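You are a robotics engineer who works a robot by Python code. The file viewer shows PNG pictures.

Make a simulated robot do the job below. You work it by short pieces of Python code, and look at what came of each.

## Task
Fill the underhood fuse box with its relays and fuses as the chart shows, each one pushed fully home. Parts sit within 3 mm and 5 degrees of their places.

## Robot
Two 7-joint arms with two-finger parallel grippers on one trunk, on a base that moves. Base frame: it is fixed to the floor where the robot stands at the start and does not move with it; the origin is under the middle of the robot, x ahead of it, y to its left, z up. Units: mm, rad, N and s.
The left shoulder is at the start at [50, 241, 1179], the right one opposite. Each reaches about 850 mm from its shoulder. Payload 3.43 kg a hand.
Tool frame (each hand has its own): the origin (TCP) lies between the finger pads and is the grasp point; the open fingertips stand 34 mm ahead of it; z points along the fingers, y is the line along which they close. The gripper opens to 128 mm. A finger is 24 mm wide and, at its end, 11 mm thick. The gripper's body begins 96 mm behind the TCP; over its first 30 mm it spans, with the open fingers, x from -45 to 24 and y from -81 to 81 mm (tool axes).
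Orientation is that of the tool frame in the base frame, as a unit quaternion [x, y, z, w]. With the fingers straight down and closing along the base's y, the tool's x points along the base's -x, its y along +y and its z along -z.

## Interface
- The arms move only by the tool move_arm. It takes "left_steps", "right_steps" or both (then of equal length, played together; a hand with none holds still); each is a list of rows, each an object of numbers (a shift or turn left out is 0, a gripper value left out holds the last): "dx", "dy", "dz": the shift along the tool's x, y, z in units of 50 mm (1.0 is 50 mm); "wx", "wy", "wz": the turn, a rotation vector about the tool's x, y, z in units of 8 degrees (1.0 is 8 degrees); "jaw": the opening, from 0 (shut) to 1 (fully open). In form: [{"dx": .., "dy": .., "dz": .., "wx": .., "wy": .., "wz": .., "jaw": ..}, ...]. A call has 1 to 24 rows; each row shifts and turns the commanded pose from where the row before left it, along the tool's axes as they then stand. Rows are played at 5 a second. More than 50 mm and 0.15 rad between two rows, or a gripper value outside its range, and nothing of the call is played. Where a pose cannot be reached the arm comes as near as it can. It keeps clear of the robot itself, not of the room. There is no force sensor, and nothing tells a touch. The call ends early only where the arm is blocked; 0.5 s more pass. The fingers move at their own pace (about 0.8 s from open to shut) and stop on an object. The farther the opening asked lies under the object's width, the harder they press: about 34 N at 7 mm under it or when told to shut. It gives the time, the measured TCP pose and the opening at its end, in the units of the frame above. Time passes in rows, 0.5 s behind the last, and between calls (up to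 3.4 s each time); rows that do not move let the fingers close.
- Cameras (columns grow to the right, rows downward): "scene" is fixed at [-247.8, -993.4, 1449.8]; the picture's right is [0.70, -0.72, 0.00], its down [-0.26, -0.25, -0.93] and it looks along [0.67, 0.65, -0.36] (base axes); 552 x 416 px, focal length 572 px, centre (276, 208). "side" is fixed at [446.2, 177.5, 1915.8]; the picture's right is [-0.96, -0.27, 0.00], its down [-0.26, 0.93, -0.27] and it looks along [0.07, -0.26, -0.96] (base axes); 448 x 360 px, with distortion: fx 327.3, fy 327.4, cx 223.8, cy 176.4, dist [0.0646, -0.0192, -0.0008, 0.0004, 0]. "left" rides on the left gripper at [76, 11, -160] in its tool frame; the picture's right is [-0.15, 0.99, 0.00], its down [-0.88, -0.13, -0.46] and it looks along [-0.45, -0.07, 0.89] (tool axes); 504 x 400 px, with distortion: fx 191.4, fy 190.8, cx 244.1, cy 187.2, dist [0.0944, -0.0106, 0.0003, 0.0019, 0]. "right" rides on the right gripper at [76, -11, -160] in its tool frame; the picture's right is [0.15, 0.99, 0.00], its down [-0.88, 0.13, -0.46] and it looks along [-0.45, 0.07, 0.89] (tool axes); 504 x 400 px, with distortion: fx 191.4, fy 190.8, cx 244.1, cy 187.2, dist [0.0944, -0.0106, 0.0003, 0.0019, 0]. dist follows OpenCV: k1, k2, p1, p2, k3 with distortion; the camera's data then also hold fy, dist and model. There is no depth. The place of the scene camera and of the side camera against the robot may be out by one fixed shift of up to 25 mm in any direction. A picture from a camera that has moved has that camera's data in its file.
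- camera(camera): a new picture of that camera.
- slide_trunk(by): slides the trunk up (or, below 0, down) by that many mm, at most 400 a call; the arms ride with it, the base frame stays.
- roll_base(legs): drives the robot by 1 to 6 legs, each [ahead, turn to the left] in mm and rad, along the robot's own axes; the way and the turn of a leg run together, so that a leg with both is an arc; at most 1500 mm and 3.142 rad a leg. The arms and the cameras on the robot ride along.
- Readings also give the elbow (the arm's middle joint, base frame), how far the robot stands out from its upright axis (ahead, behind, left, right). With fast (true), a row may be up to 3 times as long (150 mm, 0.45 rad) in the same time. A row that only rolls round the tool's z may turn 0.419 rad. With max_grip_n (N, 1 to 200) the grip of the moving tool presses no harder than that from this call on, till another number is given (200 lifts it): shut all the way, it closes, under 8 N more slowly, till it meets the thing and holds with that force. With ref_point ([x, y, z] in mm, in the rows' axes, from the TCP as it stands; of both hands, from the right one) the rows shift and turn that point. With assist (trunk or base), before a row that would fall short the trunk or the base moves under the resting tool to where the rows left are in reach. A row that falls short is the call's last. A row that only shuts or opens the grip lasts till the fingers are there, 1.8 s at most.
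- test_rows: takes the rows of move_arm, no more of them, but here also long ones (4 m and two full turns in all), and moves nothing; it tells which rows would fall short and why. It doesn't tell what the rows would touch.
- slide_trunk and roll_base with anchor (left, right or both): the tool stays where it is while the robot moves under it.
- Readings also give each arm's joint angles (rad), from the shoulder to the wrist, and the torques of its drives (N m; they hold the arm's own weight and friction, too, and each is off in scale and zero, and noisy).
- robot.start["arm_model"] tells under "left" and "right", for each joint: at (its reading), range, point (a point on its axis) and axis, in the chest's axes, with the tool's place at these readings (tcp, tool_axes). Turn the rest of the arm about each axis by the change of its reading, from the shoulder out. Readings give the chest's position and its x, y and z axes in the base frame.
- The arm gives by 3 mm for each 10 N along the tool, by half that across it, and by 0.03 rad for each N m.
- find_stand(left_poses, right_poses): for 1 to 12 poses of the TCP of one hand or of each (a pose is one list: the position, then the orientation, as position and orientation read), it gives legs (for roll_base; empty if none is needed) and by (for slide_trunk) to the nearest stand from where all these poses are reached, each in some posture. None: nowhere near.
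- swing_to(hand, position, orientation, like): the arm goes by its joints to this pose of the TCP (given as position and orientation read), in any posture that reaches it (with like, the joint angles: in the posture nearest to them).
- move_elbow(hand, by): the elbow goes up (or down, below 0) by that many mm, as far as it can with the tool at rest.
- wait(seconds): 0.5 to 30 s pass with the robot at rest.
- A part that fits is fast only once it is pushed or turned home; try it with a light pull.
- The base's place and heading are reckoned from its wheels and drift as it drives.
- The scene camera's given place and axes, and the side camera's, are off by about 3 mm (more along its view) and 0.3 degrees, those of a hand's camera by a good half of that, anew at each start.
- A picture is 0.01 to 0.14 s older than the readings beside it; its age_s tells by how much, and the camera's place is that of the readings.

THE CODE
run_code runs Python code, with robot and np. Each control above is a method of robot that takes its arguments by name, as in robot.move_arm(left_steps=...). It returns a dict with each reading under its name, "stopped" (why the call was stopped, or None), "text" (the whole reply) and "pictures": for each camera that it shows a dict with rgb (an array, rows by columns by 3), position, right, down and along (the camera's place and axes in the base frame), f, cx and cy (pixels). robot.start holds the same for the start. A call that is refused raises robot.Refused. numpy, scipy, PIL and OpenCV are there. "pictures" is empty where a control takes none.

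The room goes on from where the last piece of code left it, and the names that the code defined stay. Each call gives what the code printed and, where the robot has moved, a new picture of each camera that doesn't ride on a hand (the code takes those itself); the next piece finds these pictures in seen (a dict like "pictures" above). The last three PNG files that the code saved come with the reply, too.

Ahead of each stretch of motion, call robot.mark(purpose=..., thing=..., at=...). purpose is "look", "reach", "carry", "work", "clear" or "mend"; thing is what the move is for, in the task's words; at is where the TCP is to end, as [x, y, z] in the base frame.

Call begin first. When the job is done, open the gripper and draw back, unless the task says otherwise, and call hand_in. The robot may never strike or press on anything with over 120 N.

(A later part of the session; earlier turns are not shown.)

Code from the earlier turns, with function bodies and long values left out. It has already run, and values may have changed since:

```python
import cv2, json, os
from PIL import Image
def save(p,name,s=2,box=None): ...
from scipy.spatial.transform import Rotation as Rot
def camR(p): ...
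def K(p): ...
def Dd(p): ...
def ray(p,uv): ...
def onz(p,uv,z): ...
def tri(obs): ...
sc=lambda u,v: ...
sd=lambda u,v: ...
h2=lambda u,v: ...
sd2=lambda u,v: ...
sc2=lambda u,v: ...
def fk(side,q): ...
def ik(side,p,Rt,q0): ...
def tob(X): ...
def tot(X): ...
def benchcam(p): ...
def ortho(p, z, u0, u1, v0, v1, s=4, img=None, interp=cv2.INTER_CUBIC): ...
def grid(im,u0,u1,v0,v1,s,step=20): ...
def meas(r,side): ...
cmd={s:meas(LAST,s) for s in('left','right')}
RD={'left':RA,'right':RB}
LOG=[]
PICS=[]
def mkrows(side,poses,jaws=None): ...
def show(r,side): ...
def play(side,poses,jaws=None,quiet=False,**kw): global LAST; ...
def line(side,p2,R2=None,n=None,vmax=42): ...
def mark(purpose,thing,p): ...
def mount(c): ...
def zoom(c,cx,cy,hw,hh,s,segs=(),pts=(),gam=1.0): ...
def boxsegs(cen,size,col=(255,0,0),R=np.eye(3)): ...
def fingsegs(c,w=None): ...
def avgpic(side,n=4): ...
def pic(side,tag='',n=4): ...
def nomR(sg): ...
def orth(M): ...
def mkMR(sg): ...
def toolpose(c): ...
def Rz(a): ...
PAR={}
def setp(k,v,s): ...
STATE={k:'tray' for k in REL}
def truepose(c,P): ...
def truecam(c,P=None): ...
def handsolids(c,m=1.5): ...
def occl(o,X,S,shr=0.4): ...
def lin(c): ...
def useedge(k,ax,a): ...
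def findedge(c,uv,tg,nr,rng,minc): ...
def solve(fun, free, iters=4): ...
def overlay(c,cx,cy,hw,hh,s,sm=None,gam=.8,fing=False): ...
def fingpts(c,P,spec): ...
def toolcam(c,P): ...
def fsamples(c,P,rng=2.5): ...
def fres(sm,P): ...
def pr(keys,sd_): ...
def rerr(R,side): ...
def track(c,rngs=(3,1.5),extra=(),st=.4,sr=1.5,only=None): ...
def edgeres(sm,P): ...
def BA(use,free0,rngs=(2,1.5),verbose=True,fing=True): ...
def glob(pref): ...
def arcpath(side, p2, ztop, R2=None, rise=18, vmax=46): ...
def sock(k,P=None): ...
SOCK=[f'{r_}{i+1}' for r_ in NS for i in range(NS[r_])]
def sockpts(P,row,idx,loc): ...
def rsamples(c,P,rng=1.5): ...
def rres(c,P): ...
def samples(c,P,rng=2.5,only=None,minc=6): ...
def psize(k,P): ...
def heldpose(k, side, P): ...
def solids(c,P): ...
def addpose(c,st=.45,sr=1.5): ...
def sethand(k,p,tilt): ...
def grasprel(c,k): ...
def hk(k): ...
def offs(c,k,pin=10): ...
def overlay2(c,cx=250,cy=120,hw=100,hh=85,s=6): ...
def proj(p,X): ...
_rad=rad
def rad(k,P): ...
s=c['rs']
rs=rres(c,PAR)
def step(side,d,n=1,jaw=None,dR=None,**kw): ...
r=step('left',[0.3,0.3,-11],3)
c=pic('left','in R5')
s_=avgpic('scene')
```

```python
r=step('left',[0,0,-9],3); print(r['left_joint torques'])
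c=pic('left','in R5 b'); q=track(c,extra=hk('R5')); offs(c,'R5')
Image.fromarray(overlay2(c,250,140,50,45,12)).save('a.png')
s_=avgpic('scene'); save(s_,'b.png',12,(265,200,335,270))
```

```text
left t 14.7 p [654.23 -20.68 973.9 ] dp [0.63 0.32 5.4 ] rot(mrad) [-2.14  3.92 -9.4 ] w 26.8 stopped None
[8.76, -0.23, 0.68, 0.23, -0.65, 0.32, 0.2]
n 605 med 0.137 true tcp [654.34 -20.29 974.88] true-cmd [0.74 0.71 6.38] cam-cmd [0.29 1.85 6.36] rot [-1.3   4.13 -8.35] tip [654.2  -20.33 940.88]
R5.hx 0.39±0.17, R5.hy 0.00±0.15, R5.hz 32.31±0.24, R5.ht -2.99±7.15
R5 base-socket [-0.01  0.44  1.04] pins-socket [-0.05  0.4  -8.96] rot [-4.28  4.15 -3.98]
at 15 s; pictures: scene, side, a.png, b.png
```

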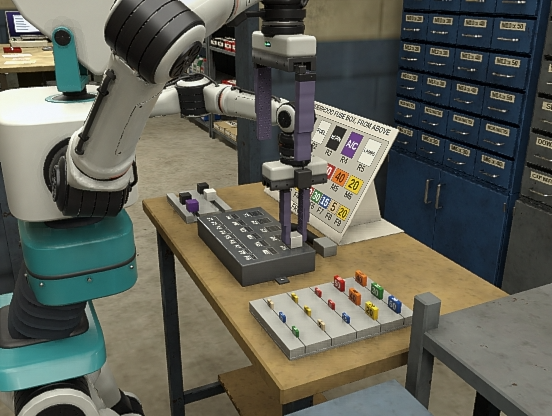

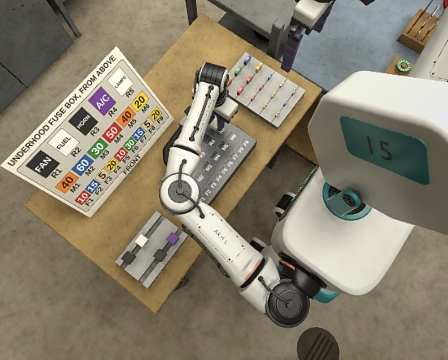

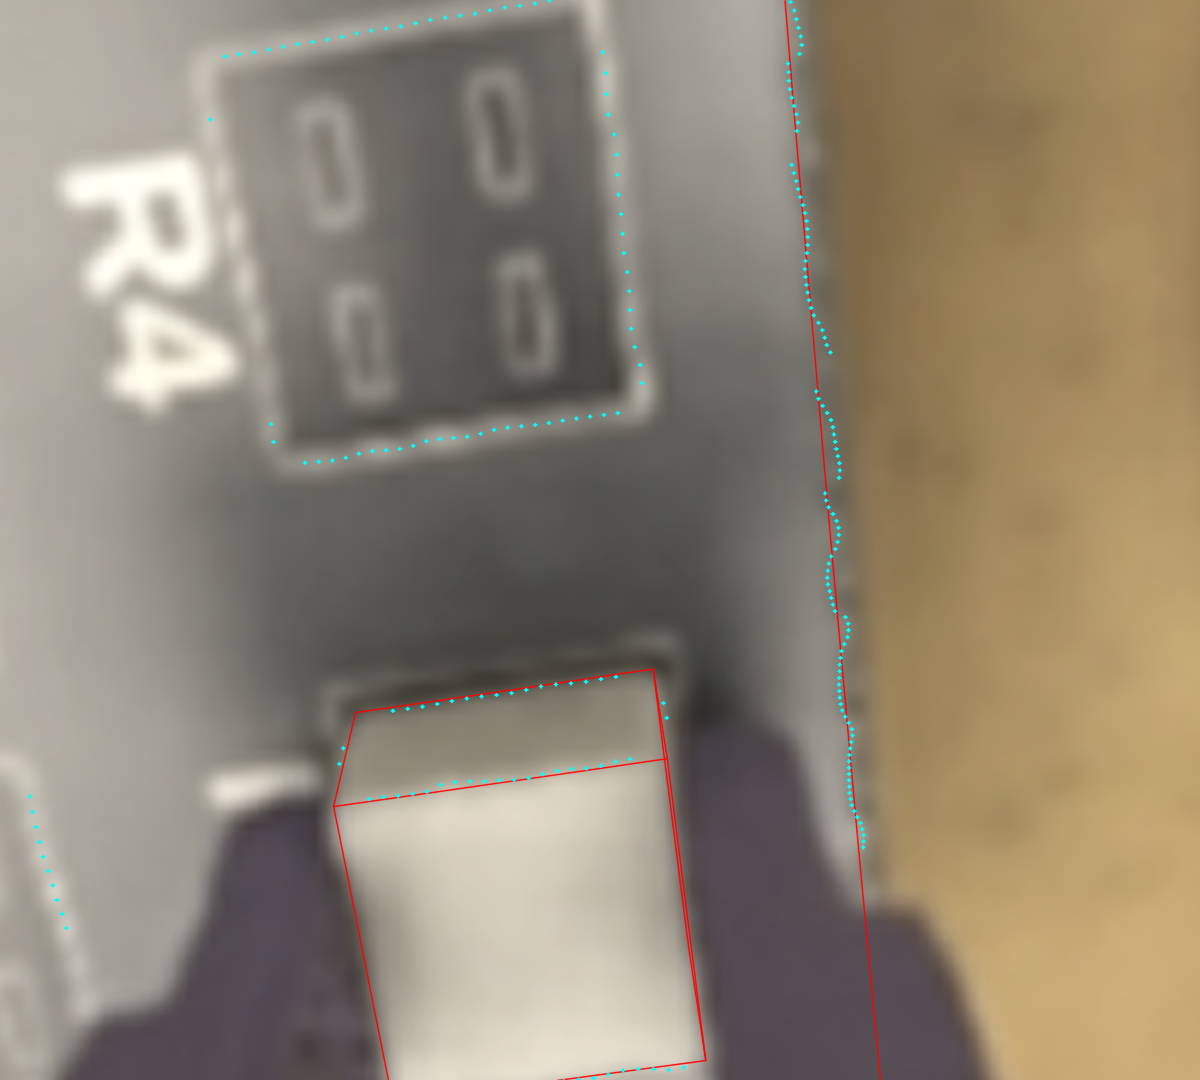

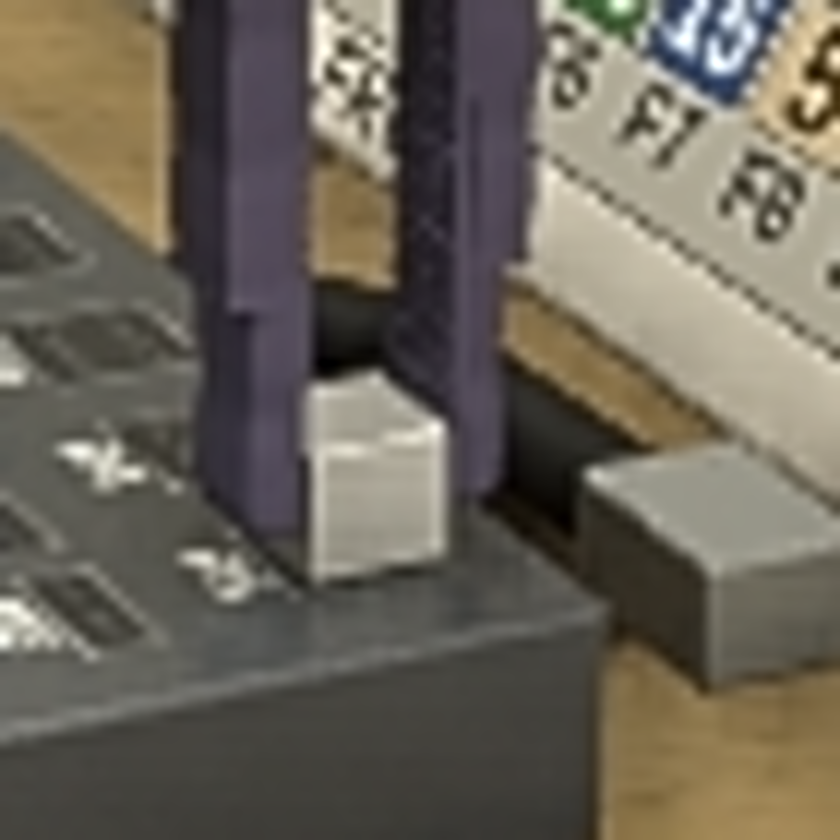

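```python
r=step('left',[0,0,-5],2); print(r['left_joint torques'])
c=pic('left','in R5 c'); q=track(c,extra=hk('R5')); offs(c,'R5')
Image.fromarray(overlay2(c,250,140,50,45,12)).save('a.png')
s_=avgpic('scene'); save(s_,'b.png',12,(265,200,335,270))
```

```text
left t 15.2 p [653.7  -20.13 974.  ] dp [ 0.1   0.87 10.5 ] rot(mrad) [ 0.   0.  -9.4] w 26.8 stopped None
[4.73, -0.43, -1.45, 1.05, -0.15, 0.14, 0.25]
n 606 med 0.122 true tcp [654.13 -20.22 974.37] true-cmd [ 0.53  0.78 10.87] cam-cmd [ 0.29  1.21 11.71] rot [ 0.71 -1.25 -7.66] tip [654.17 -20.19 940.37]
R5.hx 0.36±0.17, R5.hy 0.00±0.15, R5.hz 32.31±0.24, R5.ht -3.23±7.16
R5 base-socket [0.03 0.57 0.54] pins-socket [ 0.04  0.55 -9.46] rot [-2.52 -1.23 -3.3 ]
at 15 s; pictures: scene, side, a.png, b.png
```

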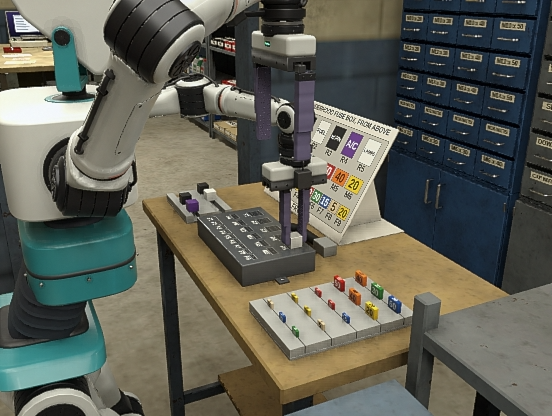

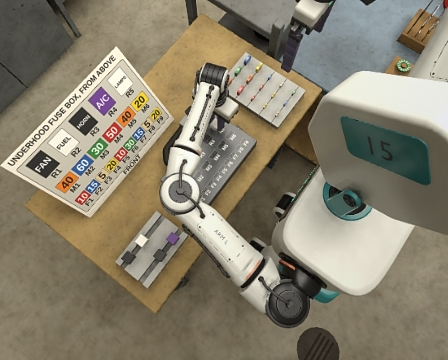

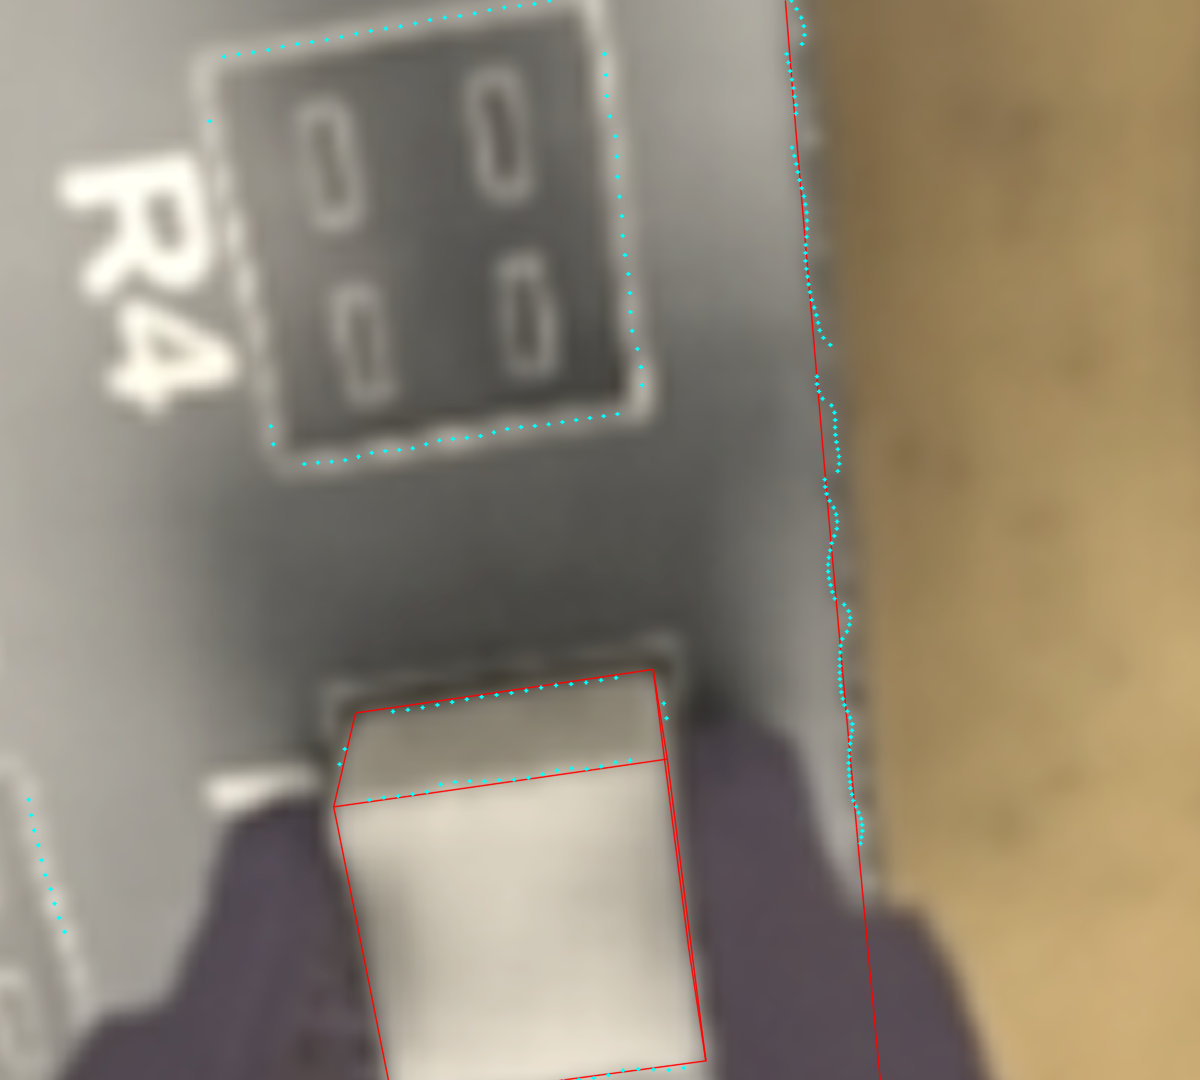

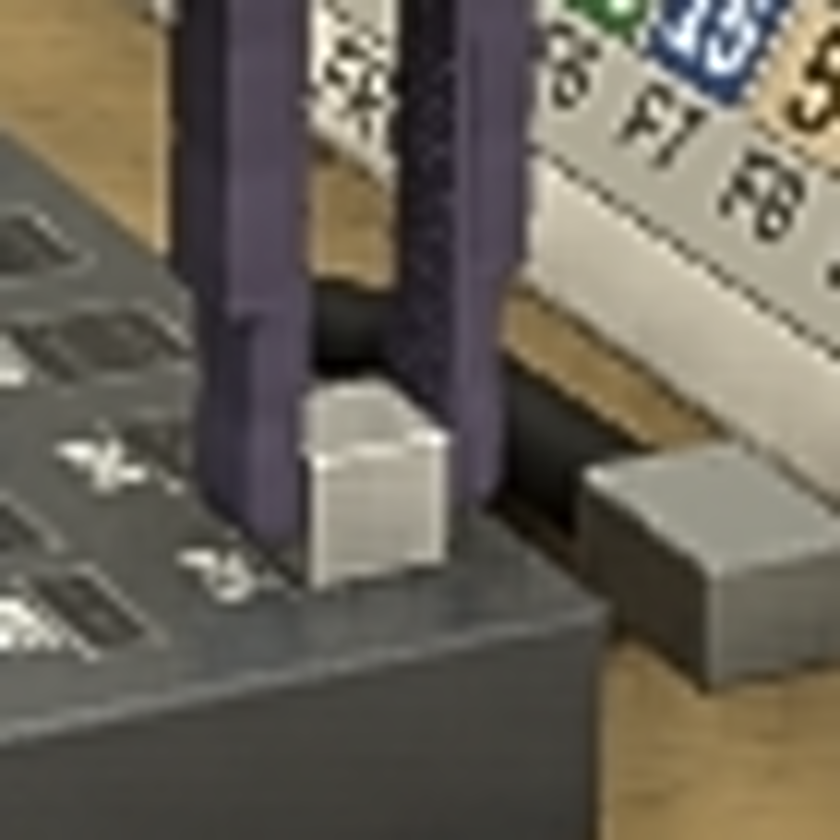

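```python
s_prev=s_
r=step('left',[0,0,-4],2); print(r['left_joint torques'])
c=pic('left','in R5 d'); q=track(c,extra=hk('R5')); offs(c,'R5')
s_=avgpic('scene')
def crop(p,box,s): return cv2.resize(p['rgb'][box[1]:box[3],box[0]:box[2]],None,fx=s,fy=s,interpolation=cv2.INTER_CUBIC)
Image.fromarray(np.hstack([crop(x,(278,215,314,258),16) for x in(s_prev,s_)])).save('b.png')
```

```text
left t 15.8 p [653.74 -20.22 973.9 ] dp [ 0.14  0.78 14.4 ] rot(mrad) [ 1.64 -1.14 -9.4 ] w 26.8 stopped None
[1.39, -1.22, -3.41, 0.4, -0.58, 0.55, 0.17]
n 607 med 0.112 true tcp [654.12 -20.25 974.29] true-cmd [ 0.52  0.75 14.79] cam-cmd [ 0.33  1.19 15.63] rot [ 1.91 -1.51 -7.71] tip [654.17 -20.18 940.29]
R5.hx 0.36±0.17, R5.hy 0.00±0.15, R5.hz 32.31±0.24, R5.ht -3.12±7.14
R5 base-socket [0.03 0.6  0.46] pins-socket [ 0.05  0.59 -9.54] rot [-1.21 -1.5  -3.35]
at 16 s; pictures: scene, side, b.png
```

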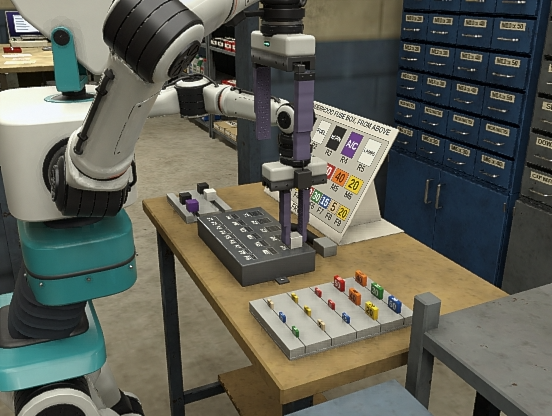

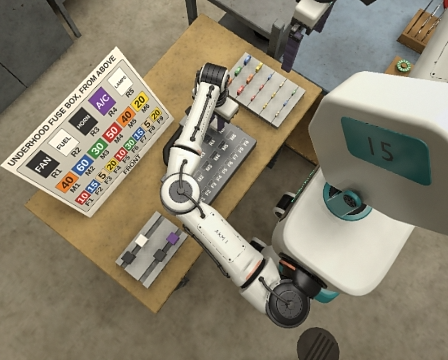

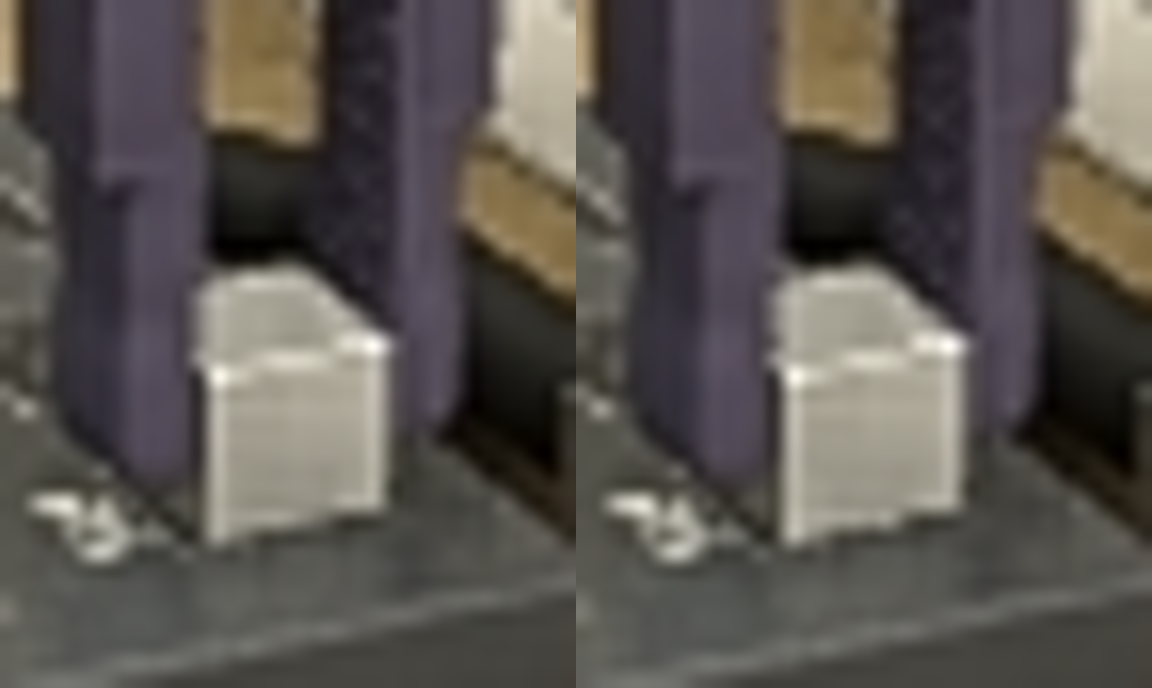

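```python
r=step('left',[0,0,17.5],3); print(r['left_joint torques'])
c=pic('left','pull R5'); q=track(c,extra=hk('R5')); offs(c,'R5')
s2=avgpic('scene')
Image.fromarray(np.hstack([crop(x,(278,215,314,258),16) for x in(s_,s2)])).save('b.png')
```

```text
left t 16.7 p [653.96 -20.25 974.  ] dp [ 0.36  0.75 -3.  ] rot(mrad) [ 1.78  6.07 -9.4 ] w 26.8 stopped None
[16.51, 1.94, 5.72, -1.05, -0.6, -0.37, 0.13]
n 605 med 0.118 true tcp [654.54 -20.71 974.15] true-cmd [ 0.94  0.29 -2.85] cam-cmd [ 1.55  0.37 -2.94] rot [ 1.56  5.42 -7.09] tip [654.36 -20.66 940.15]
R5.hx 0.38±0.17, R5.hy 0.00±0.15, R5.hz 32.31±0.24, R5.ht -3.16±7.17
R5 base-socket [0.14 0.13 0.32] pins-socket [ 0.09  0.11 -9.68] rot [-1.59  5.44 -2.71]
at 17 s; pictures: scene, side, b.png
```

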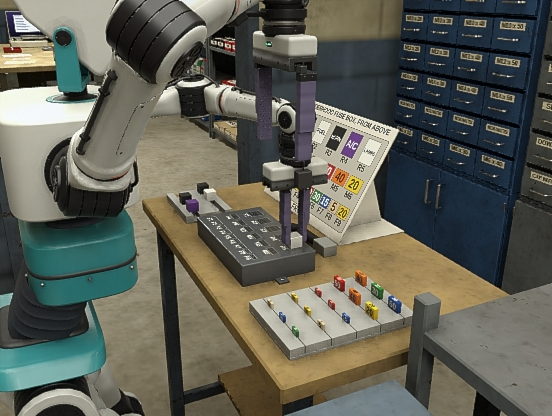

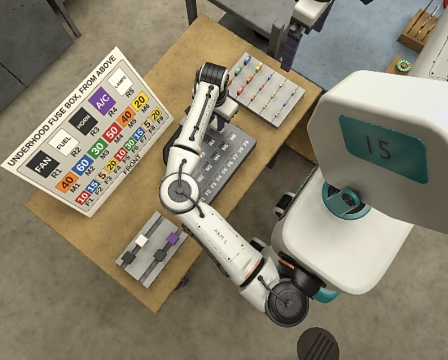

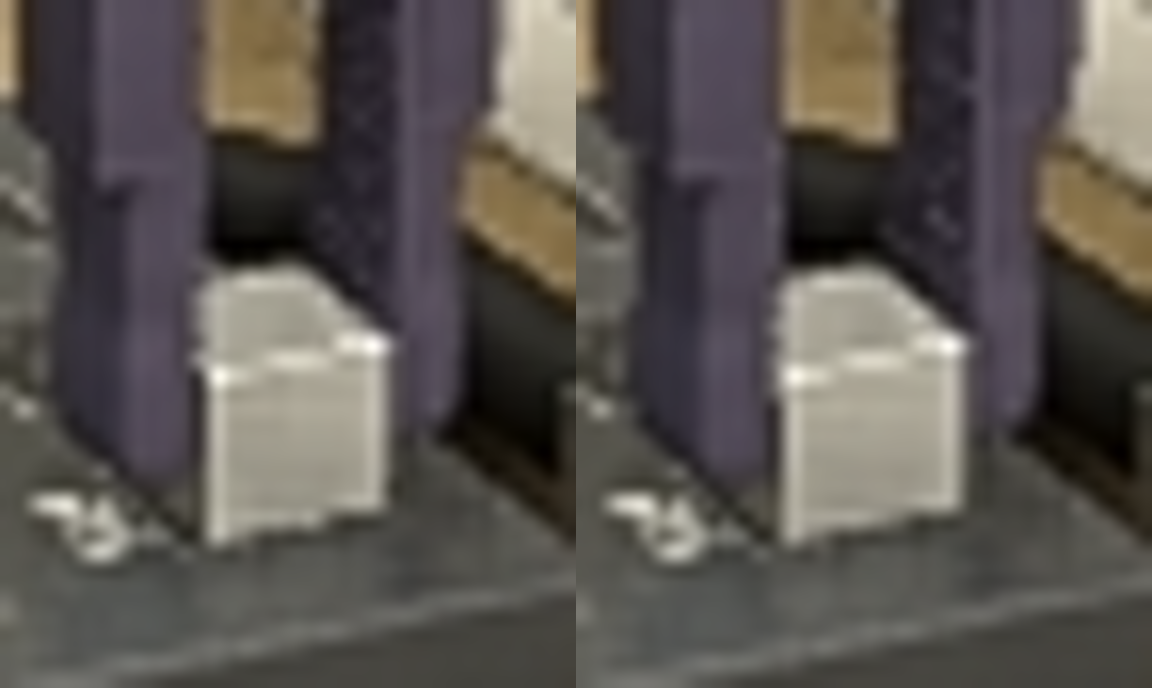

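```python
def release(side,k,w):
    p,R=cmd[side]; mark('clear',NAME[k],p+[0,0,25])
    r=play(side,[(p,R)],[w],quiet=True); STATE[k]='box'
NAME={'R1':'black relay for R1','R2':'white relay for R2','R3':'black relay for R3','R4':'purple relay for R4','R5':'white relay for R5'}
def traypos(k): return np.array([PAR[k+'.u'],PAR[k+'.v'],(PAR['rt.z']+PAR['rel.h']) if k[0]=='R' else PAR['ft.z']+PAR[k[0]+'.h']])  # top centre
GD={'R':14.5}  # how far the fingertips go below the part's top
def goto_pick(side,k,ztop,rise,hov=10,w=44):
    g=traypos(k)+[0,0,34-GD[k[0]]]; mark('reach',NAME[k],g)
    poses=arcpath(side,traypos(k)+[0,0,34+hov]-OFF[side],ztop,R2=Rz(-.003)@RD[side],rise=rise)
    play(side,poses,[w]*len(poses)); c=pic(side,'hover pick '+k); q=track(c,extra=[k+'.u',k+'.v']); return c
OFF={'left':np.array([.5,.6,0]),'right':np.zeros(3)}
release('left','R5',44)
c=goto_pick('left','R4',1015,20)
Image.fromarray(overlay2(c,250,130,100,85,6)).save('a.png')
```

```text
left t 20.3 p [541.22 343.78 969.6 ] dp [-1.45 -0.09 -2.19] rot(mrad) [  0.     0.   -11.05] w 43.6 stopped None
n 849 med 0.104 true tcp [542.18 344.12 971.  ] true-cmd [-0.49  0.25 -0.79] cam-cmd [-0.67 -0.13 -0.46] rot [ 0.79  2.24 -9.49] tip [542.1  344.15 937.  ]
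R4.u 542.80±0.27, R4.v 344.42±0.29
at 20 s; pictures: scene, side, a.png
```

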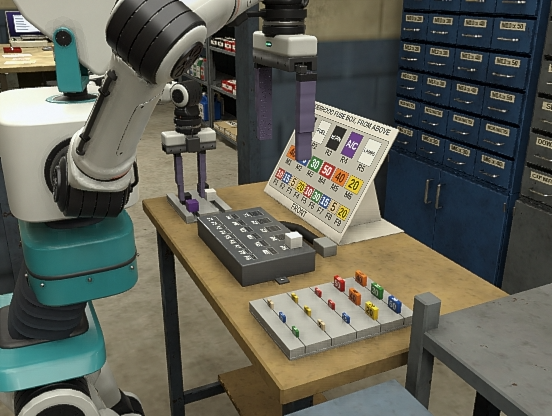

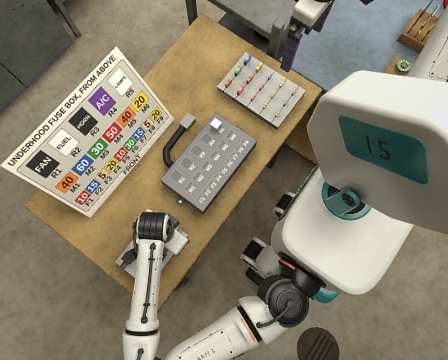

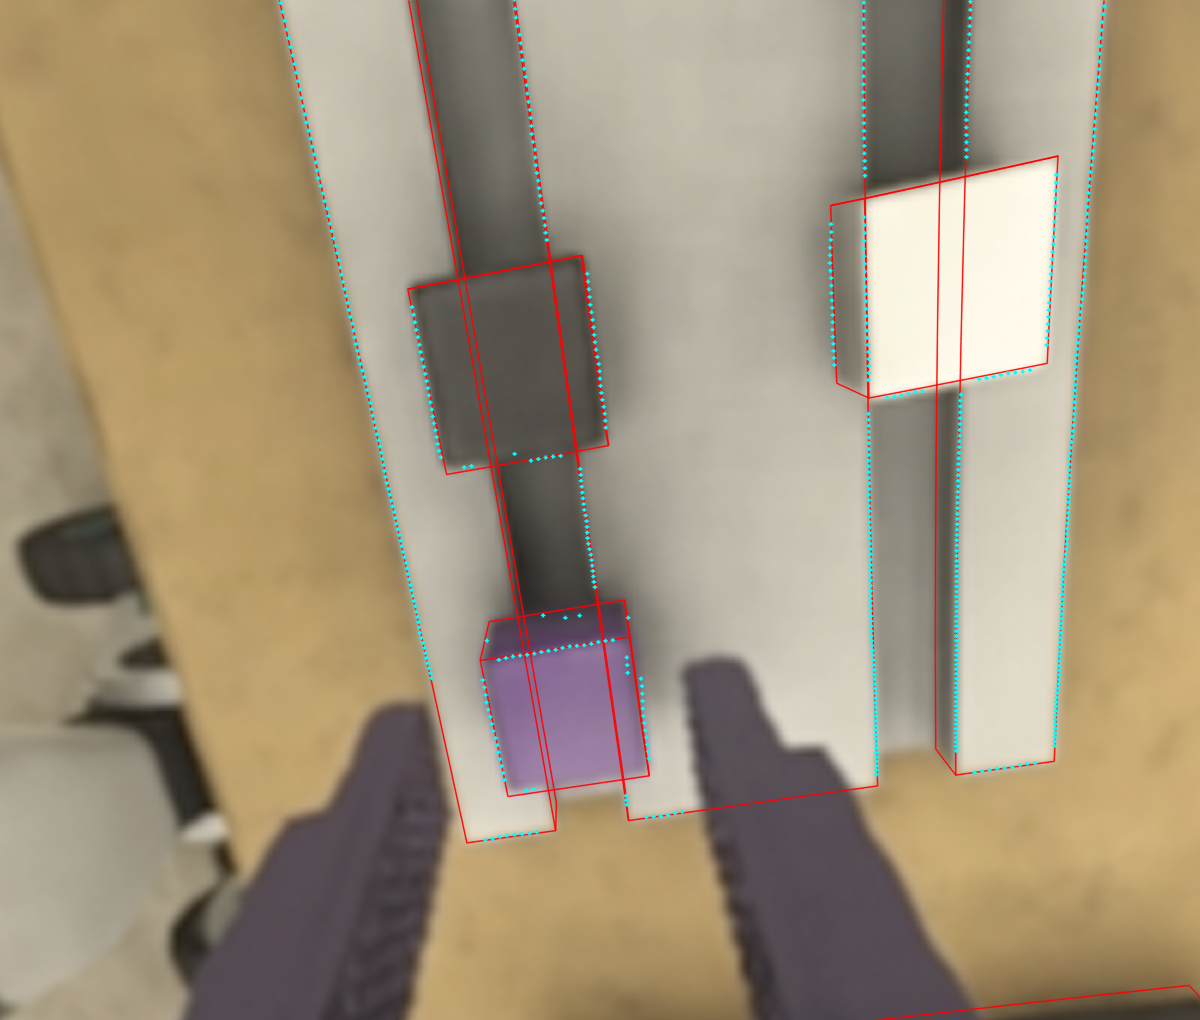

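```python
def tip(c): q=truecam(c); return q['tcp']+34*q['R'][:,2]
def grab(side,k,c,w=38,bias=(0,0,0)):
    d=traypos(k)-[0,0,GD[k[0]]]-tip(c)+np.array(bias); p,R=cmd[side]
    poses=line(side,p+d,n=3); poses.append(poses[-1])
    r=play(side,poses,[w,w,w,0])
    c=pic(side,'closed '+k); track(c,extra=[k+'.u',k+'.v']); g=grasprel(c,k); print('in hand',g); sethand(k,*g); return c
def carry(side,k,ztop,rise,hov):
    STATE[k]='hand'; sz=psize(k,PAR); R=RD[side]
    g=sock(k)+[0,0,sz[2]/2]-R@[PAR[k+'.hx'],0,PAR[k+'.hz']]; mark('carry',NAME[k],g)
    poses=arcpath(side,g+[0,0,hov]-OFF[side],ztop,R2=Rz(-.003)@RD[side],rise=rise); play(side,poses)
    c=pic(side,'hover '+k); track(c,extra=hk(k)); offs(c,k); return c
c=grab('left','R4',c)
im1=overlay2(c,250,150,50,45,6)
assert 25.5<c['w']<28
c=carry('left','R4',1016,22,19)
Image.fromarray(np.hstack([im1,overlay2(c,250,140,50,45,6)])).save('a.png')
```

```text
left t 21.9 p [542.96 345.4  948.2 ] dp [-0.41  1.26  0.12] rot(mrad) [ 0.64  4.42 -2.19] w 26.7 stopped None
n 882 med 0.117 true tcp [543.7  345.08 947.93] true-cmd [ 0.32  0.94 -0.15] cam-cmd [ 1.04  1.61 -0.51] rot [0.67 5.69 0.24] tip [543.51 345.1  913.93]
R4.u 543.00±3.00, R4.v 344.37±0.25
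in hand (array([-0.73, -0.51, 33.03]), np.float64(-0.6748464719309201))
left t 24.5 p [654.01  30.98 993.  ] dp [ 0.12 -1.03 -0.55] rot(mrad) [ 1.14  1.64 -2.19] w 26.7 stopped None
n 453 med 0.103 true tcp [655.27  31.51 992.93] true-cmd [ 1.38 -0.51 -0.62] cam-cmd [ 1.7  -0.55  0.6 ] rot [ 1.5  -0.26  0.56] tip [655.28  31.56 958.93]
R4.hx -0.49±0.18, R4.hy -0.00±0.15, R4.hz 33.08±0.24, R4.ht 0.36±7.11
R4 base-socket [ 0.89 -0.8  18.32] pins-socket [ 0.89 -0.78  8.32] rot [ 1.86 -0.26  4.93]
at 25 s; pictures: scene, side, a.png
```

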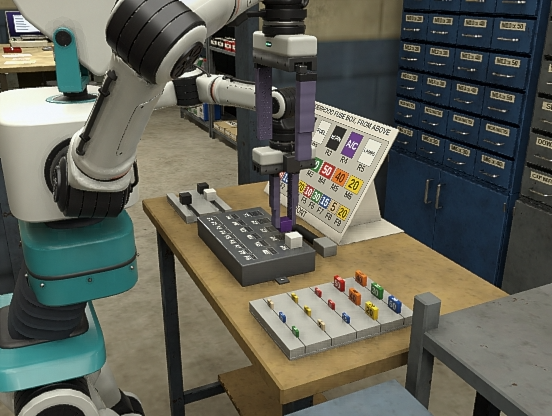

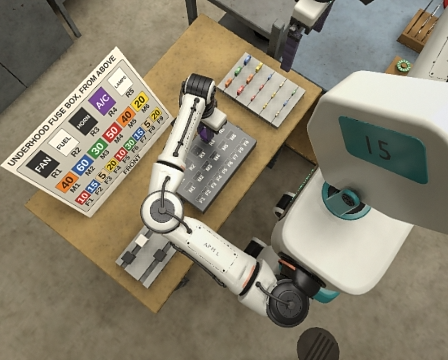

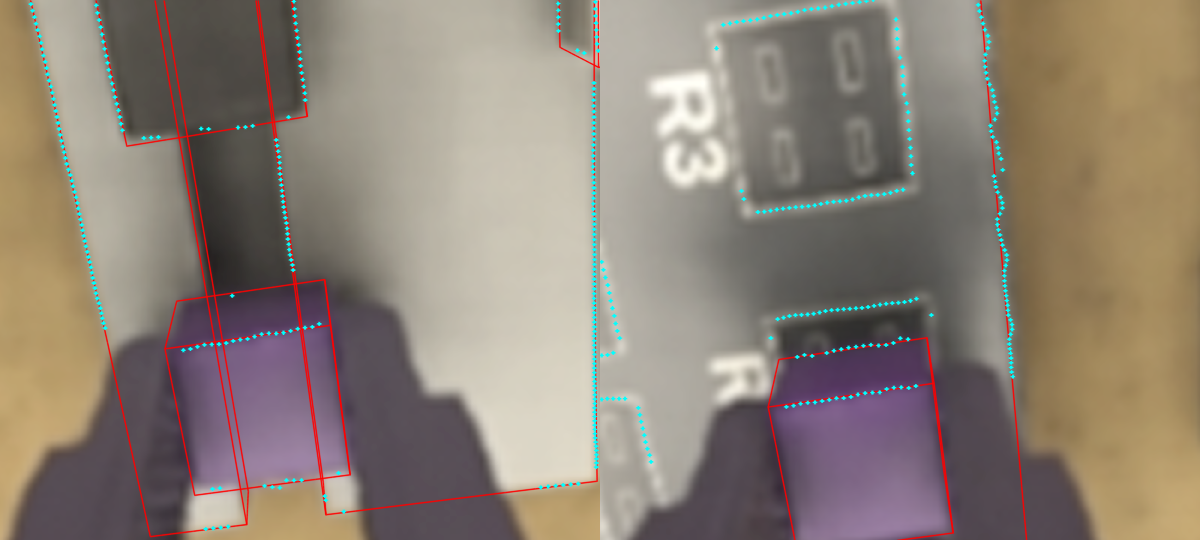

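```python
PIN={'R':11.0}
def look(side,k,tag):
    c=pic(side,tag+' '+k,3); track(c,extra=hk(k)); c['b'],c['t']=offs(c,k,PIN[k[0]]); return c
def align(side,k,c,tol=.45,gap=2.5,tries=3):
    c['b'],c['t']=offs(c,k,PIN[k[0]])
    for i in range(tries):
        e=c['t']
        if np.abs(e[:2]).max()<tol and e[2]<gap+2.5: return c,True
        dz=min(0,-(e[2]-gap-(1 if i==0 else 0))); 
        step(side,[-e[0],-e[1],dz],1 if abs(dz)<7 else 2); c=look(side,k,'align')
    return c,np.abs(c['t'][:2]).max()<tol*1.4
def seatz(c): return truecam(c)['tcp'][2]-c['b'][2]
def start(side,k,c,left=3):
    z=seatz(c); mark('work',NAME[k],np.r_[cmd[side][0][:2],z]); e=c['t']
    step(side,[-.5*e[0],-.5*e[1],z+left-cmd[side][0][2]],3); return look(side,k,'started')
def press(side,k,c,lag=11):
    z=seatz(c); step(side,[0,0,z-lag-cmd[side][0][2]],3); return look(side,k,'pressed')
def pull(side,k,c,lag=2.8):
    z=truecam(c)['tcp'][2]; step(side,[0,0,z+lag-cmd[side][0][2]],2); return look(side,k,'pulled')
c,ok=align('left','R4',c)
assert ok
c=start('left','R4',c)
assert c['b'][2]<9
c=press('left','R4',c)
s_=avgpic('scene')
Image.fromarray(np.hstack([crop(s_,(262,205,312,255),11)[:540],overlay2(c,250,140,50,45,6)])).save('a.png')
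```

```text
R4 base-socket [ 0.89 -0.8  18.32] pins-socket [ 0.9  -0.77  7.32] rot [ 1.86 -0.26  4.93]
left t 25.2 p [653.96  31.39 987.9 ] dp [ 0.97 -1.4  -1.83] rot(mrad) [ 1.14  1.64 -1.05] w 26.7 stopped None
n 485 med 0.088 true tcp [654.11  32.33 988.39] true-cmd [ 1.12 -0.46 -1.34] cam-cmd [ 0.77  0.21 -0.3 ] rot [ 2.84 -0.2   0.53] tip [654.12  32.43 954.39]
R4.hx -0.48±0.18, R4.hy -0.00±0.15, R4.hz 33.08±0.24, R4.ht -0.22±7.32
R4 base-socket [-0.27  0.09 13.78] pins-socket [-0.27  0.12  2.78] rot [ 2.61 -0.21  4.89]
left t 26.1 p [654.42  31.88 982.2 ] dp [ 1.29 -0.85  4.59] rot(mrad) [-2.78 -0.5  -3.83] w 26.7 stopped None
n 471 med 0.089 true tcp [654.29  32.3  981.48] true-cmd [ 1.17 -0.43  3.87] cam-cmd [ 1.57 -0.04  4.02] rot [-1.37 -1.99  0.26] tip [654.36  32.25 947.48]
R4.hx -0.45±0.16, R4.hy -0.00±0.15, R4.hz 33.09±0.24, R4.ht -0.72±7.07
R4 base-socket [-0.   -0.11  6.87] pins-socket [ 0.02 -0.13 -4.13] rot [-2.09 -1.99  4.62]
left t 26.9 p [652.33  32.06 975.8 ] dp [-0.8  -0.66 12.19] rot(mrad) [-2.28 -3.29 -3.83] w 26.7 stopped None
n 491 med 0.095 true tcp [654.06  31.91 975.3 ] true-cmd [ 0.93 -0.82 11.69] cam-cmd [ 0.73 -0.98 11.39] rot [-0.23 -3.87 -0.66] tip [654.19  31.9  941.3 ]
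R4.hx -0.33±0.18, R4.hy -0.00±0.15, R4.hz 33.13±0.24, R4.ht -0.51±7.39
R4 base-socket [-0.15 -0.32  0.66] pins-socket [ -0.11  -0.33 -10.34] rot [-0.75 -3.87  3.71]
at 27 s; pictures: scene, side, a.png
```

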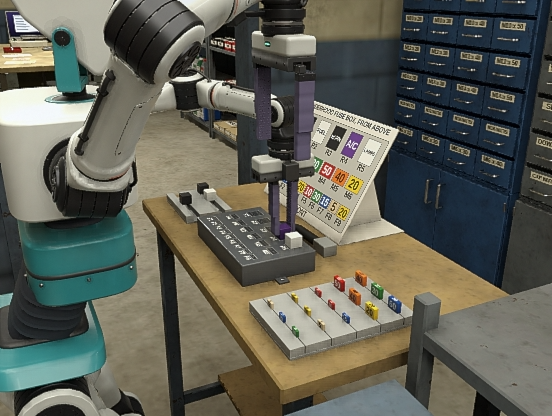

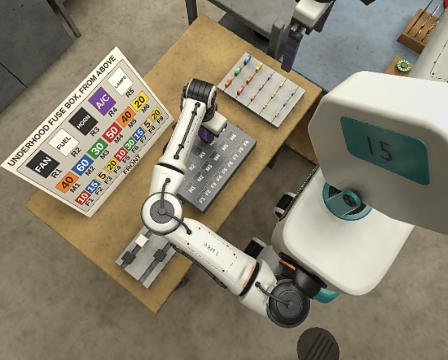

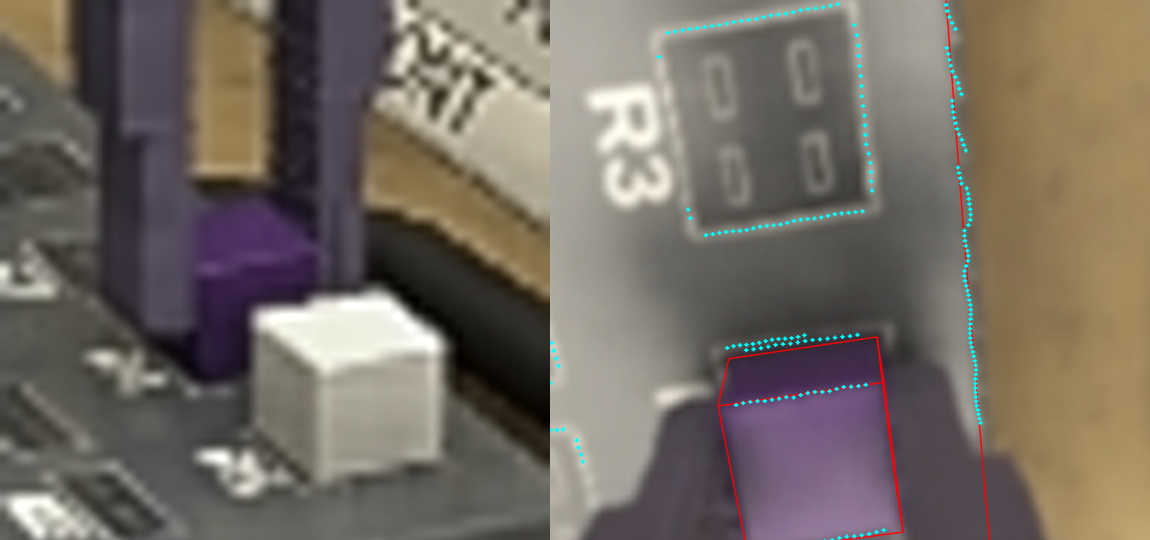

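```python
def finish(side,k,c,w):
    z0=c['b'][2]; c=pull(side,k,c)
    assert c['b'][2]-z0<0.7, 'rose on the pull'
    release(side,k,w); return c
def relay(k):
    c=goto_pick('left',k,1015,20); ims=[overlay2(c,250,150,50,45,6)]
    assert np.abs(tip(c)-traypos(k))[:2].max()<3
    c=grab('left',k,c); assert 25.5<c['w']<28
    ims.append(overlay2(c,250,150,50,45,6))
    c=carry('left',k,1016,22,19); ims.append(overlay2(c,250,140,50,45,6))
    c,ok=align('left',k,c); assert ok
    c=start('left',k,c); assert c['b'][2]<9
    c=press('left',k,c,12); ims.append(overlay2(c,250,140,50,45,6))
    Image.fromarray(np.vstack([np.hstack(ims[:2]),np.hstack(ims[2:])])).save('a.png')
    return c
finish('left','R4',c,44)
c=relay('R3')
```

```text
left t 27.5 p [652.42  32.1  975.8 ] dp [-0.71 -0.63 -2.3 ] rot(mrad) [-2.78 -0.5  -3.83] w 26.7 stopped None
n 483 med 0.102 true tcp [654.23  32.39 975.57] true-cmd [ 1.11 -0.34 -2.54] cam-cmd [ 0.54  0.7  -1.43] rot [-1.05 -2.2  -0.36] tip [654.31  32.35 941.57]
R4.hx -0.34±0.18, R4.hy -0.00±0.15, R4.hz 33.12±0.24, R4.ht -0.45±7.39
R4 base-socket [-0.05  0.11  0.92] pins-socket [ -0.03   0.09 -10.08] rot [-1.5  -2.2   4.01]
left t 31.1 p [542.72 403.45 971.6 ] dp [-0.09 -0.46 -0.19] rot(mrad) [-2.78 -0.5  -3.83] w 43.6 stopped None
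n 721 med 0.106 true tcp [543.11 403.89 972.67] true-cmd [ 0.3  -0.02  0.88] cam-cmd [0.6  0.2  1.11] rot [-1.53 -0.38 -1.69] tip [543.13 403.84 938.67]
R3.u 543.25±0.24, R3.v 404.38±0.26
left t 32.7 p [542.64 404.81 947.  ] dp [-0.3   0.35  0.6 ] rot(mrad) [-2.78 -0.5  -3.83] w 26.6 stopped None
n 726 med 0.088 true tcp [542.81 405.94 947.29] true-cmd [-0.12  1.49  0.89] cam-cmd [-1.01  0.75  0.37] rot [-1.46 -0.66 -1.35] tip [542.83 405.89 913.29]
R3.u 543.01±3.00, R3.v 404.10±0.24
in hand (array([-1.8 ,  0.18, 32.4 ]), np.float64(1.4670151566365233))
left t 35.4 p [653.96  85.91 993.3 ] dp [-0.16  0.51  0.38] rot(mrad) [-2.78 -0.5  -3.83] w 26.6 stopped None
n 367 med 0.14 true tcp [655.42  86.42 992.98] true-cmd [1.3  1.02 0.06] cam-cmd [1.18 0.56 0.07] rot [-0.76 -0.34 -1.83] tip [655.43  86.4  958.98]
R3.hx -1.58±0.19, R3.hy -0.00±0.15, R3.hz 32.45±0.24, R3.ht 2.63±7.26
R3 base-socket [ 0.82  0.63 19.01] pins-socket [0.82 0.65 9.01] rot [ 1.87 -0.35  2.54]
R3 base-socket [ 0.82  0.63 19.01] pins-socket [0.82 0.65 8.01] rot [ 1.87 -0.35  2.54]
left t 36.0 p [653.8   85.21 989.2 ] dp [0.5  0.46 0.79] rot(mrad) [-2.78 -0.5  -3.83] w 26.6 stopped None
n 430 med 0.137 true tcp [654.17  85.62 988.95] true-cmd [0.87 0.87 0.54] cam-cmd [0.76 0.09 1.29] rot [-1.58 -1.87 -0.87] tip [654.23  85.57 954.95]
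R3.hx -1.49±0.18, R3.hy 0.00±0.15, R3.hz 32.49±0.24, R3.ht 3.09±7.29
R3 base-socket [-0.37 -0.11 14.93] pins-socket [-0.34 -0.09  3.93] rot [ 1.51 -1.87  3.5 ]
left t 36.9 p [653.53  84.79 980.6 ] dp [ 0.06 -0.01  3.58] rot(mrad) [-2.78 -0.5  -3.83] w 26.6 stopped None
n 397 med 0.113 true tcp [654.45  84.6  980.69] true-cmd [ 0.98 -0.2   3.68] cam-cmd [0.41 0.21 3.88] rot [-2.23 -1.63 -0.57] tip [654.5   84.52 946.69]
R3.hx -1.53±0.19, R3.hy 0.00±0.15, R3.hz 32.49±0.24, R3.ht 0.70±7.51
R3 base-socket [-0.1  -1.24  6.68] pins-socket [-0.08 -1.25 -4.32] rot [-1.53 -1.63  3.8 ]
left t 37.8 p [653.23  85.   975.1 ] dp [-0.24  0.2  13.09] rot(mrad) [-5.07 -3.79 -3.83] w 26.6 stopped None
n 390 med 0.116 true tcp [654.47  84.69 974.88] true-cmd [ 1.   -0.11 12.87] cam-cmd [ 1.33  0.77 13.36] rot [-3.97 -4.17 -0.03] tip [654.61  84.55 940.88]
R3.hx -1.45±0.19, R3.hy 0.00±0.15, R3.hz 32.50±0.24, R3.ht 2.43±7.46
R3 base-socket [ 0.04 -1.12  0.86] pins-socket [  0.09  -1.14 -10.14] rot [-1.55 -4.17  4.35]
at 38 s; pictures: scene, side, a.png
```

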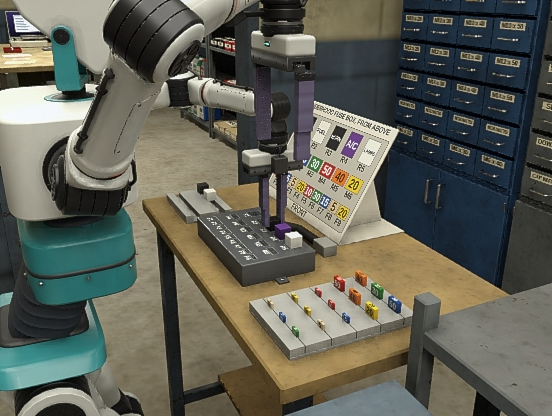

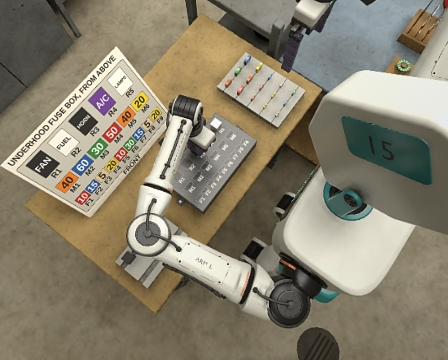

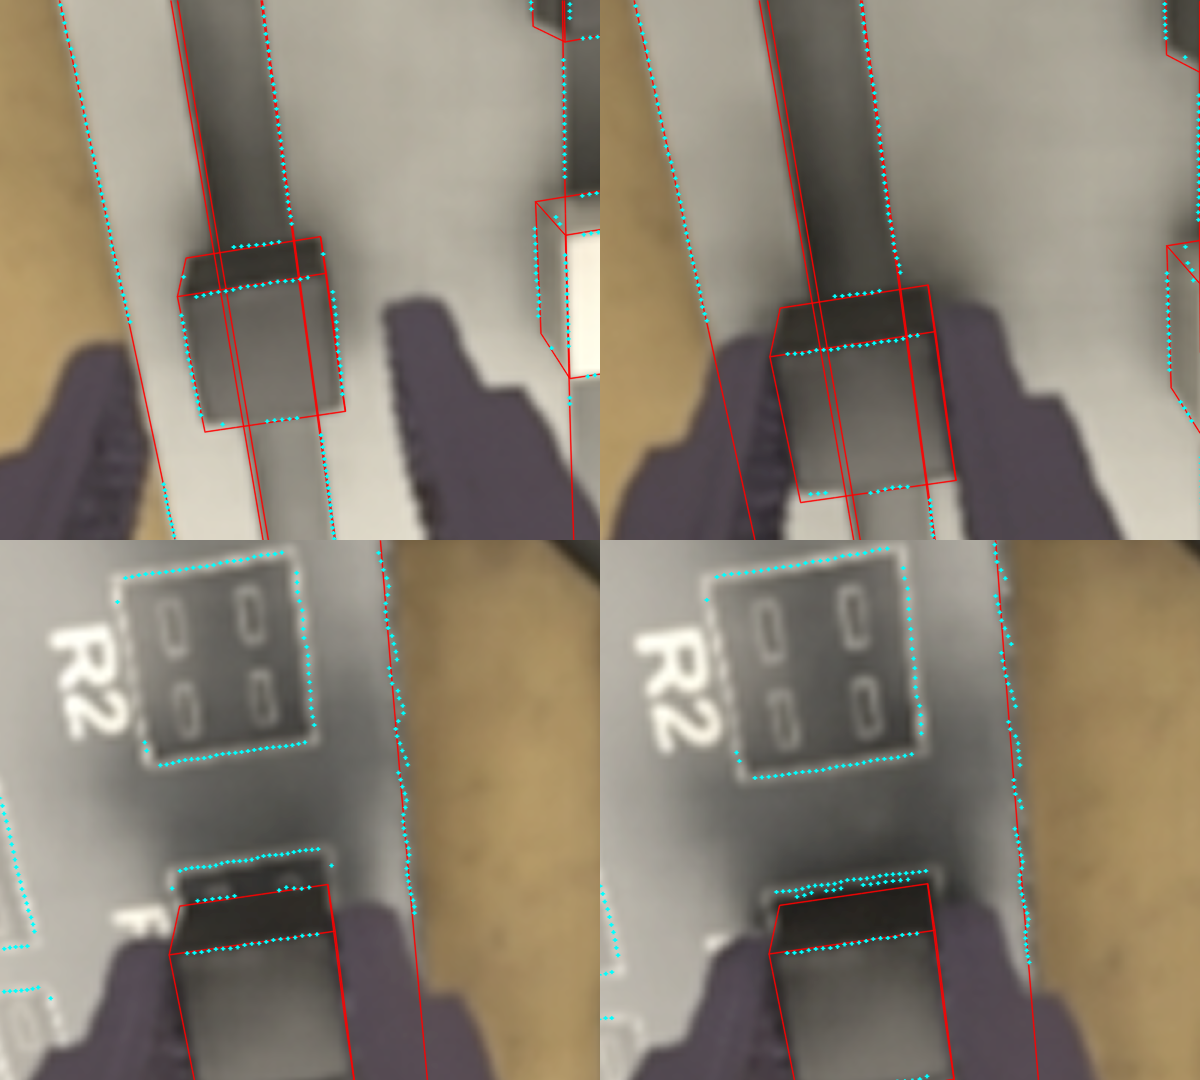

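```python
finish('left','R3',c,44)
OFF['left']=np.array([.7,.5,0])
c=relay('R2')
```

```text
left t 38.5 p [653.4   84.85 975.1 ] dp [-0.07  0.05 -2.58] rot(mrad) [-2.78 -0.5  -3.83] w 26.6 stopped None
n 385 med 0.136 true tcp [654.5   84.52 974.75] true-cmd [ 1.03 -0.28 -2.93] cam-cmd [-0.21 -0.24 -2.61] rot [-2.5  -1.09 -0.42] tip [654.53  84.44 940.75]
R3.hx -1.51±0.20, R3.hy 0.00±0.15, R3.hz 32.49±0.24, R3.ht 2.36±7.48
R3 base-socket [-0.07 -1.28  0.74] pins-socket [ -0.06  -1.28 -10.26] rot [-0.15 -1.09  3.95]
left t 42.0 p [613.62 405.28 968.9 ] dp [ 0.91  1.   -2.89] rot(mrad) [-2.78 -0.5  -4.97] w 43.8 stopped None
n 573 med 0.079 true tcp [613.97 404.89 969.41] true-cmd [ 1.25  0.62 -2.38] cam-cmd [ 0.48  0.26 -2.44] rot [-2.51 -0.31 -2.81] tip [613.98 404.8  935.41]
R2.u 613.37±0.25, R2.v 404.47±0.28
left t 43.7 p [612.32 404.47 948.1 ] dp [ 0.22  0.54 -1.57] rot(mrad) [-1.64  1.14 -3.83] w 26.9 stopped None
n 623 med 0.075 true tcp [612.91 404.4  948.71] true-cmd [ 0.8   0.47 -0.96] cam-cmd [ 0.87  0.69 -1.35] rot [-0.94  2.09 -2.33] tip [612.84 404.37 914.71]
R2.u 613.22±0.65, R2.v 404.47±0.23
in hand (array([ 0.1 ,  0.38, 33.8 ]), np.float64(0.9396489661880797))
left t 46.2 p [653.86 136.12 994.3 ] dp [-0.29  0.19 -0.03] rot(mrad) [-1.14 -1.64 -3.83] w 26.9 stopped None
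n 380 med 0.109 true tcp [654.15 137.04 993.64] true-cmd [ 0.    1.11 -0.69] cam-cmd [-0.71  0.6  -0.72] rot [-0.44 -1.2  -0.85] tip [654.19 137.03 959.64]
R2.hx 0.24±0.17, R2.hy 0.01±0.15, R2.hz 33.80±0.24, R2.ht 1.65±7.22
R2 base-socket [-0.63  0.75 18.32] pins-socket [-0.62  0.76  8.32] rot [ 1.2  -1.2   3.52]
R2 base-socket [-0.63  0.75 18.32] pins-socket [-0.61  0.77  7.32] rot [ 1.2  -1.2   3.52]
left t 46.8 p [654.74 134.32 989.2 ] dp [-0.02 -0.85 -1.31] rot(mrad) [-1.64  1.14 -3.83] w 26.9 stopped None
n 373 med 0.149 true tcp [655.43 136.32 989.03] true-cmd [ 0.67  1.15 -1.48] cam-cmd [-0.06  0.52 -0.32] rot [-0.82  0.21 -1.32] tip [655.42 136.29 955.03]
R2.hx 0.25±0.18, R2.hy 0.01±0.15, R2.hz 33.79±0.24, R2.ht 1.79±7.25
R2 base-socket [ 0.58  0.02 13.72] pins-socket [0.58 0.03 2.72] rot [0.97 0.21 3.05]
left t 47.0 p [654.52 134.34 989.2 ] dp [ 0.33 -0.79 -1.09] rot(mrad) [-1.64  1.14 -3.83] w 26.9 stopped None
n 373 med 0.149 true tcp [655.31 136.29 989.  ] true-cmd [ 1.12  1.15 -1.3 ] cam-cmd [ 0.41  0.49 -0.01] rot [-0.84 -0.35 -1.51] tip [655.32 136.26 955.  ]
R2.hx 0.27±0.18, R2.hy 0.01±0.15, R2.hz 33.80±0.24, R2.ht 1.35±7.24
R2 base-socket [ 0.48  0.01 13.67] pins-socket [0.49 0.02 2.67] rot [ 0.51 -0.35  2.86]
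left t 47.4 p [654.86 136.28 987.7 ] dp [ 1.16  1.16 -2.42] rot(mrad) [-1.14 -1.64 -3.83] w 26.9 stopped None
n 397 med 0.134 true tcp [654.49 136.76 988.63] true-cmd [ 0.8   1.64 -1.5 ] cam-cmd [ 0.5   0.65 -1.12] rot [-1.14  0.2  -1.55] tip [654.49 136.72 954.63]
R2.hx 0.28±0.18, R2.hy 0.00±0.15, R2.hz 33.80±0.24, R2.ht 1.44±7.26
R2 base-socket [-0.36  0.47 13.3 ] pins-socket [-0.36  0.48  2.3 ] rot [0.31 0.19 2.82]
left t 48.2 p [653.31 136.45 983.2 ] dp [-0.57  1.57  4.88] rot(mrad) [ 2.78  0.5  -3.83] w 26.9 stopped None
n 395 med 0.146 true tcp [654.72 136.39 982.37] true-cmd [0.84 1.51 4.04] cam-cmd [0.13 1.18 4.3 ] rot [ 2.52 -2.62 -0.69] tip [654.81 136.48 948.37]
R2.hx 0.27±0.18, R2.hy 0.01±0.15, R2.hz 33.80±0.24, R2.ht 1.14±7.23
R2 base-socket [0.   0.26 7.04] pins-socket [ 0.03  0.3  -3.96] rot [ 3.66 -2.63  3.68]
left t 49.1 p [654.44 135.7  976.5 ] dp [ 0.56  0.82 13.18] rot(mrad) [ 0.    0.   -3.83] w 26.9 stopped None
n 398 med 0.131 true tcp [654.97 136.5  976.38] true-cmd [ 1.09  1.62 13.06] cam-cmd [ 0.99  0.99 13.66] rot [ 0.33 -1.5  -0.68] tip [655.02 136.51 942.38]
R2.hx 0.15±0.17, R2.hy 0.00±0.15, R2.hz 33.78±0.24, R2.ht -0.92±7.15
R2 base-socket [0.19 0.12 1.08] pins-socket [ 0.21  0.12 -9.92] rot [-0.58 -1.5   3.69]
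at 49 s; pictures: scene, side, a.png
```

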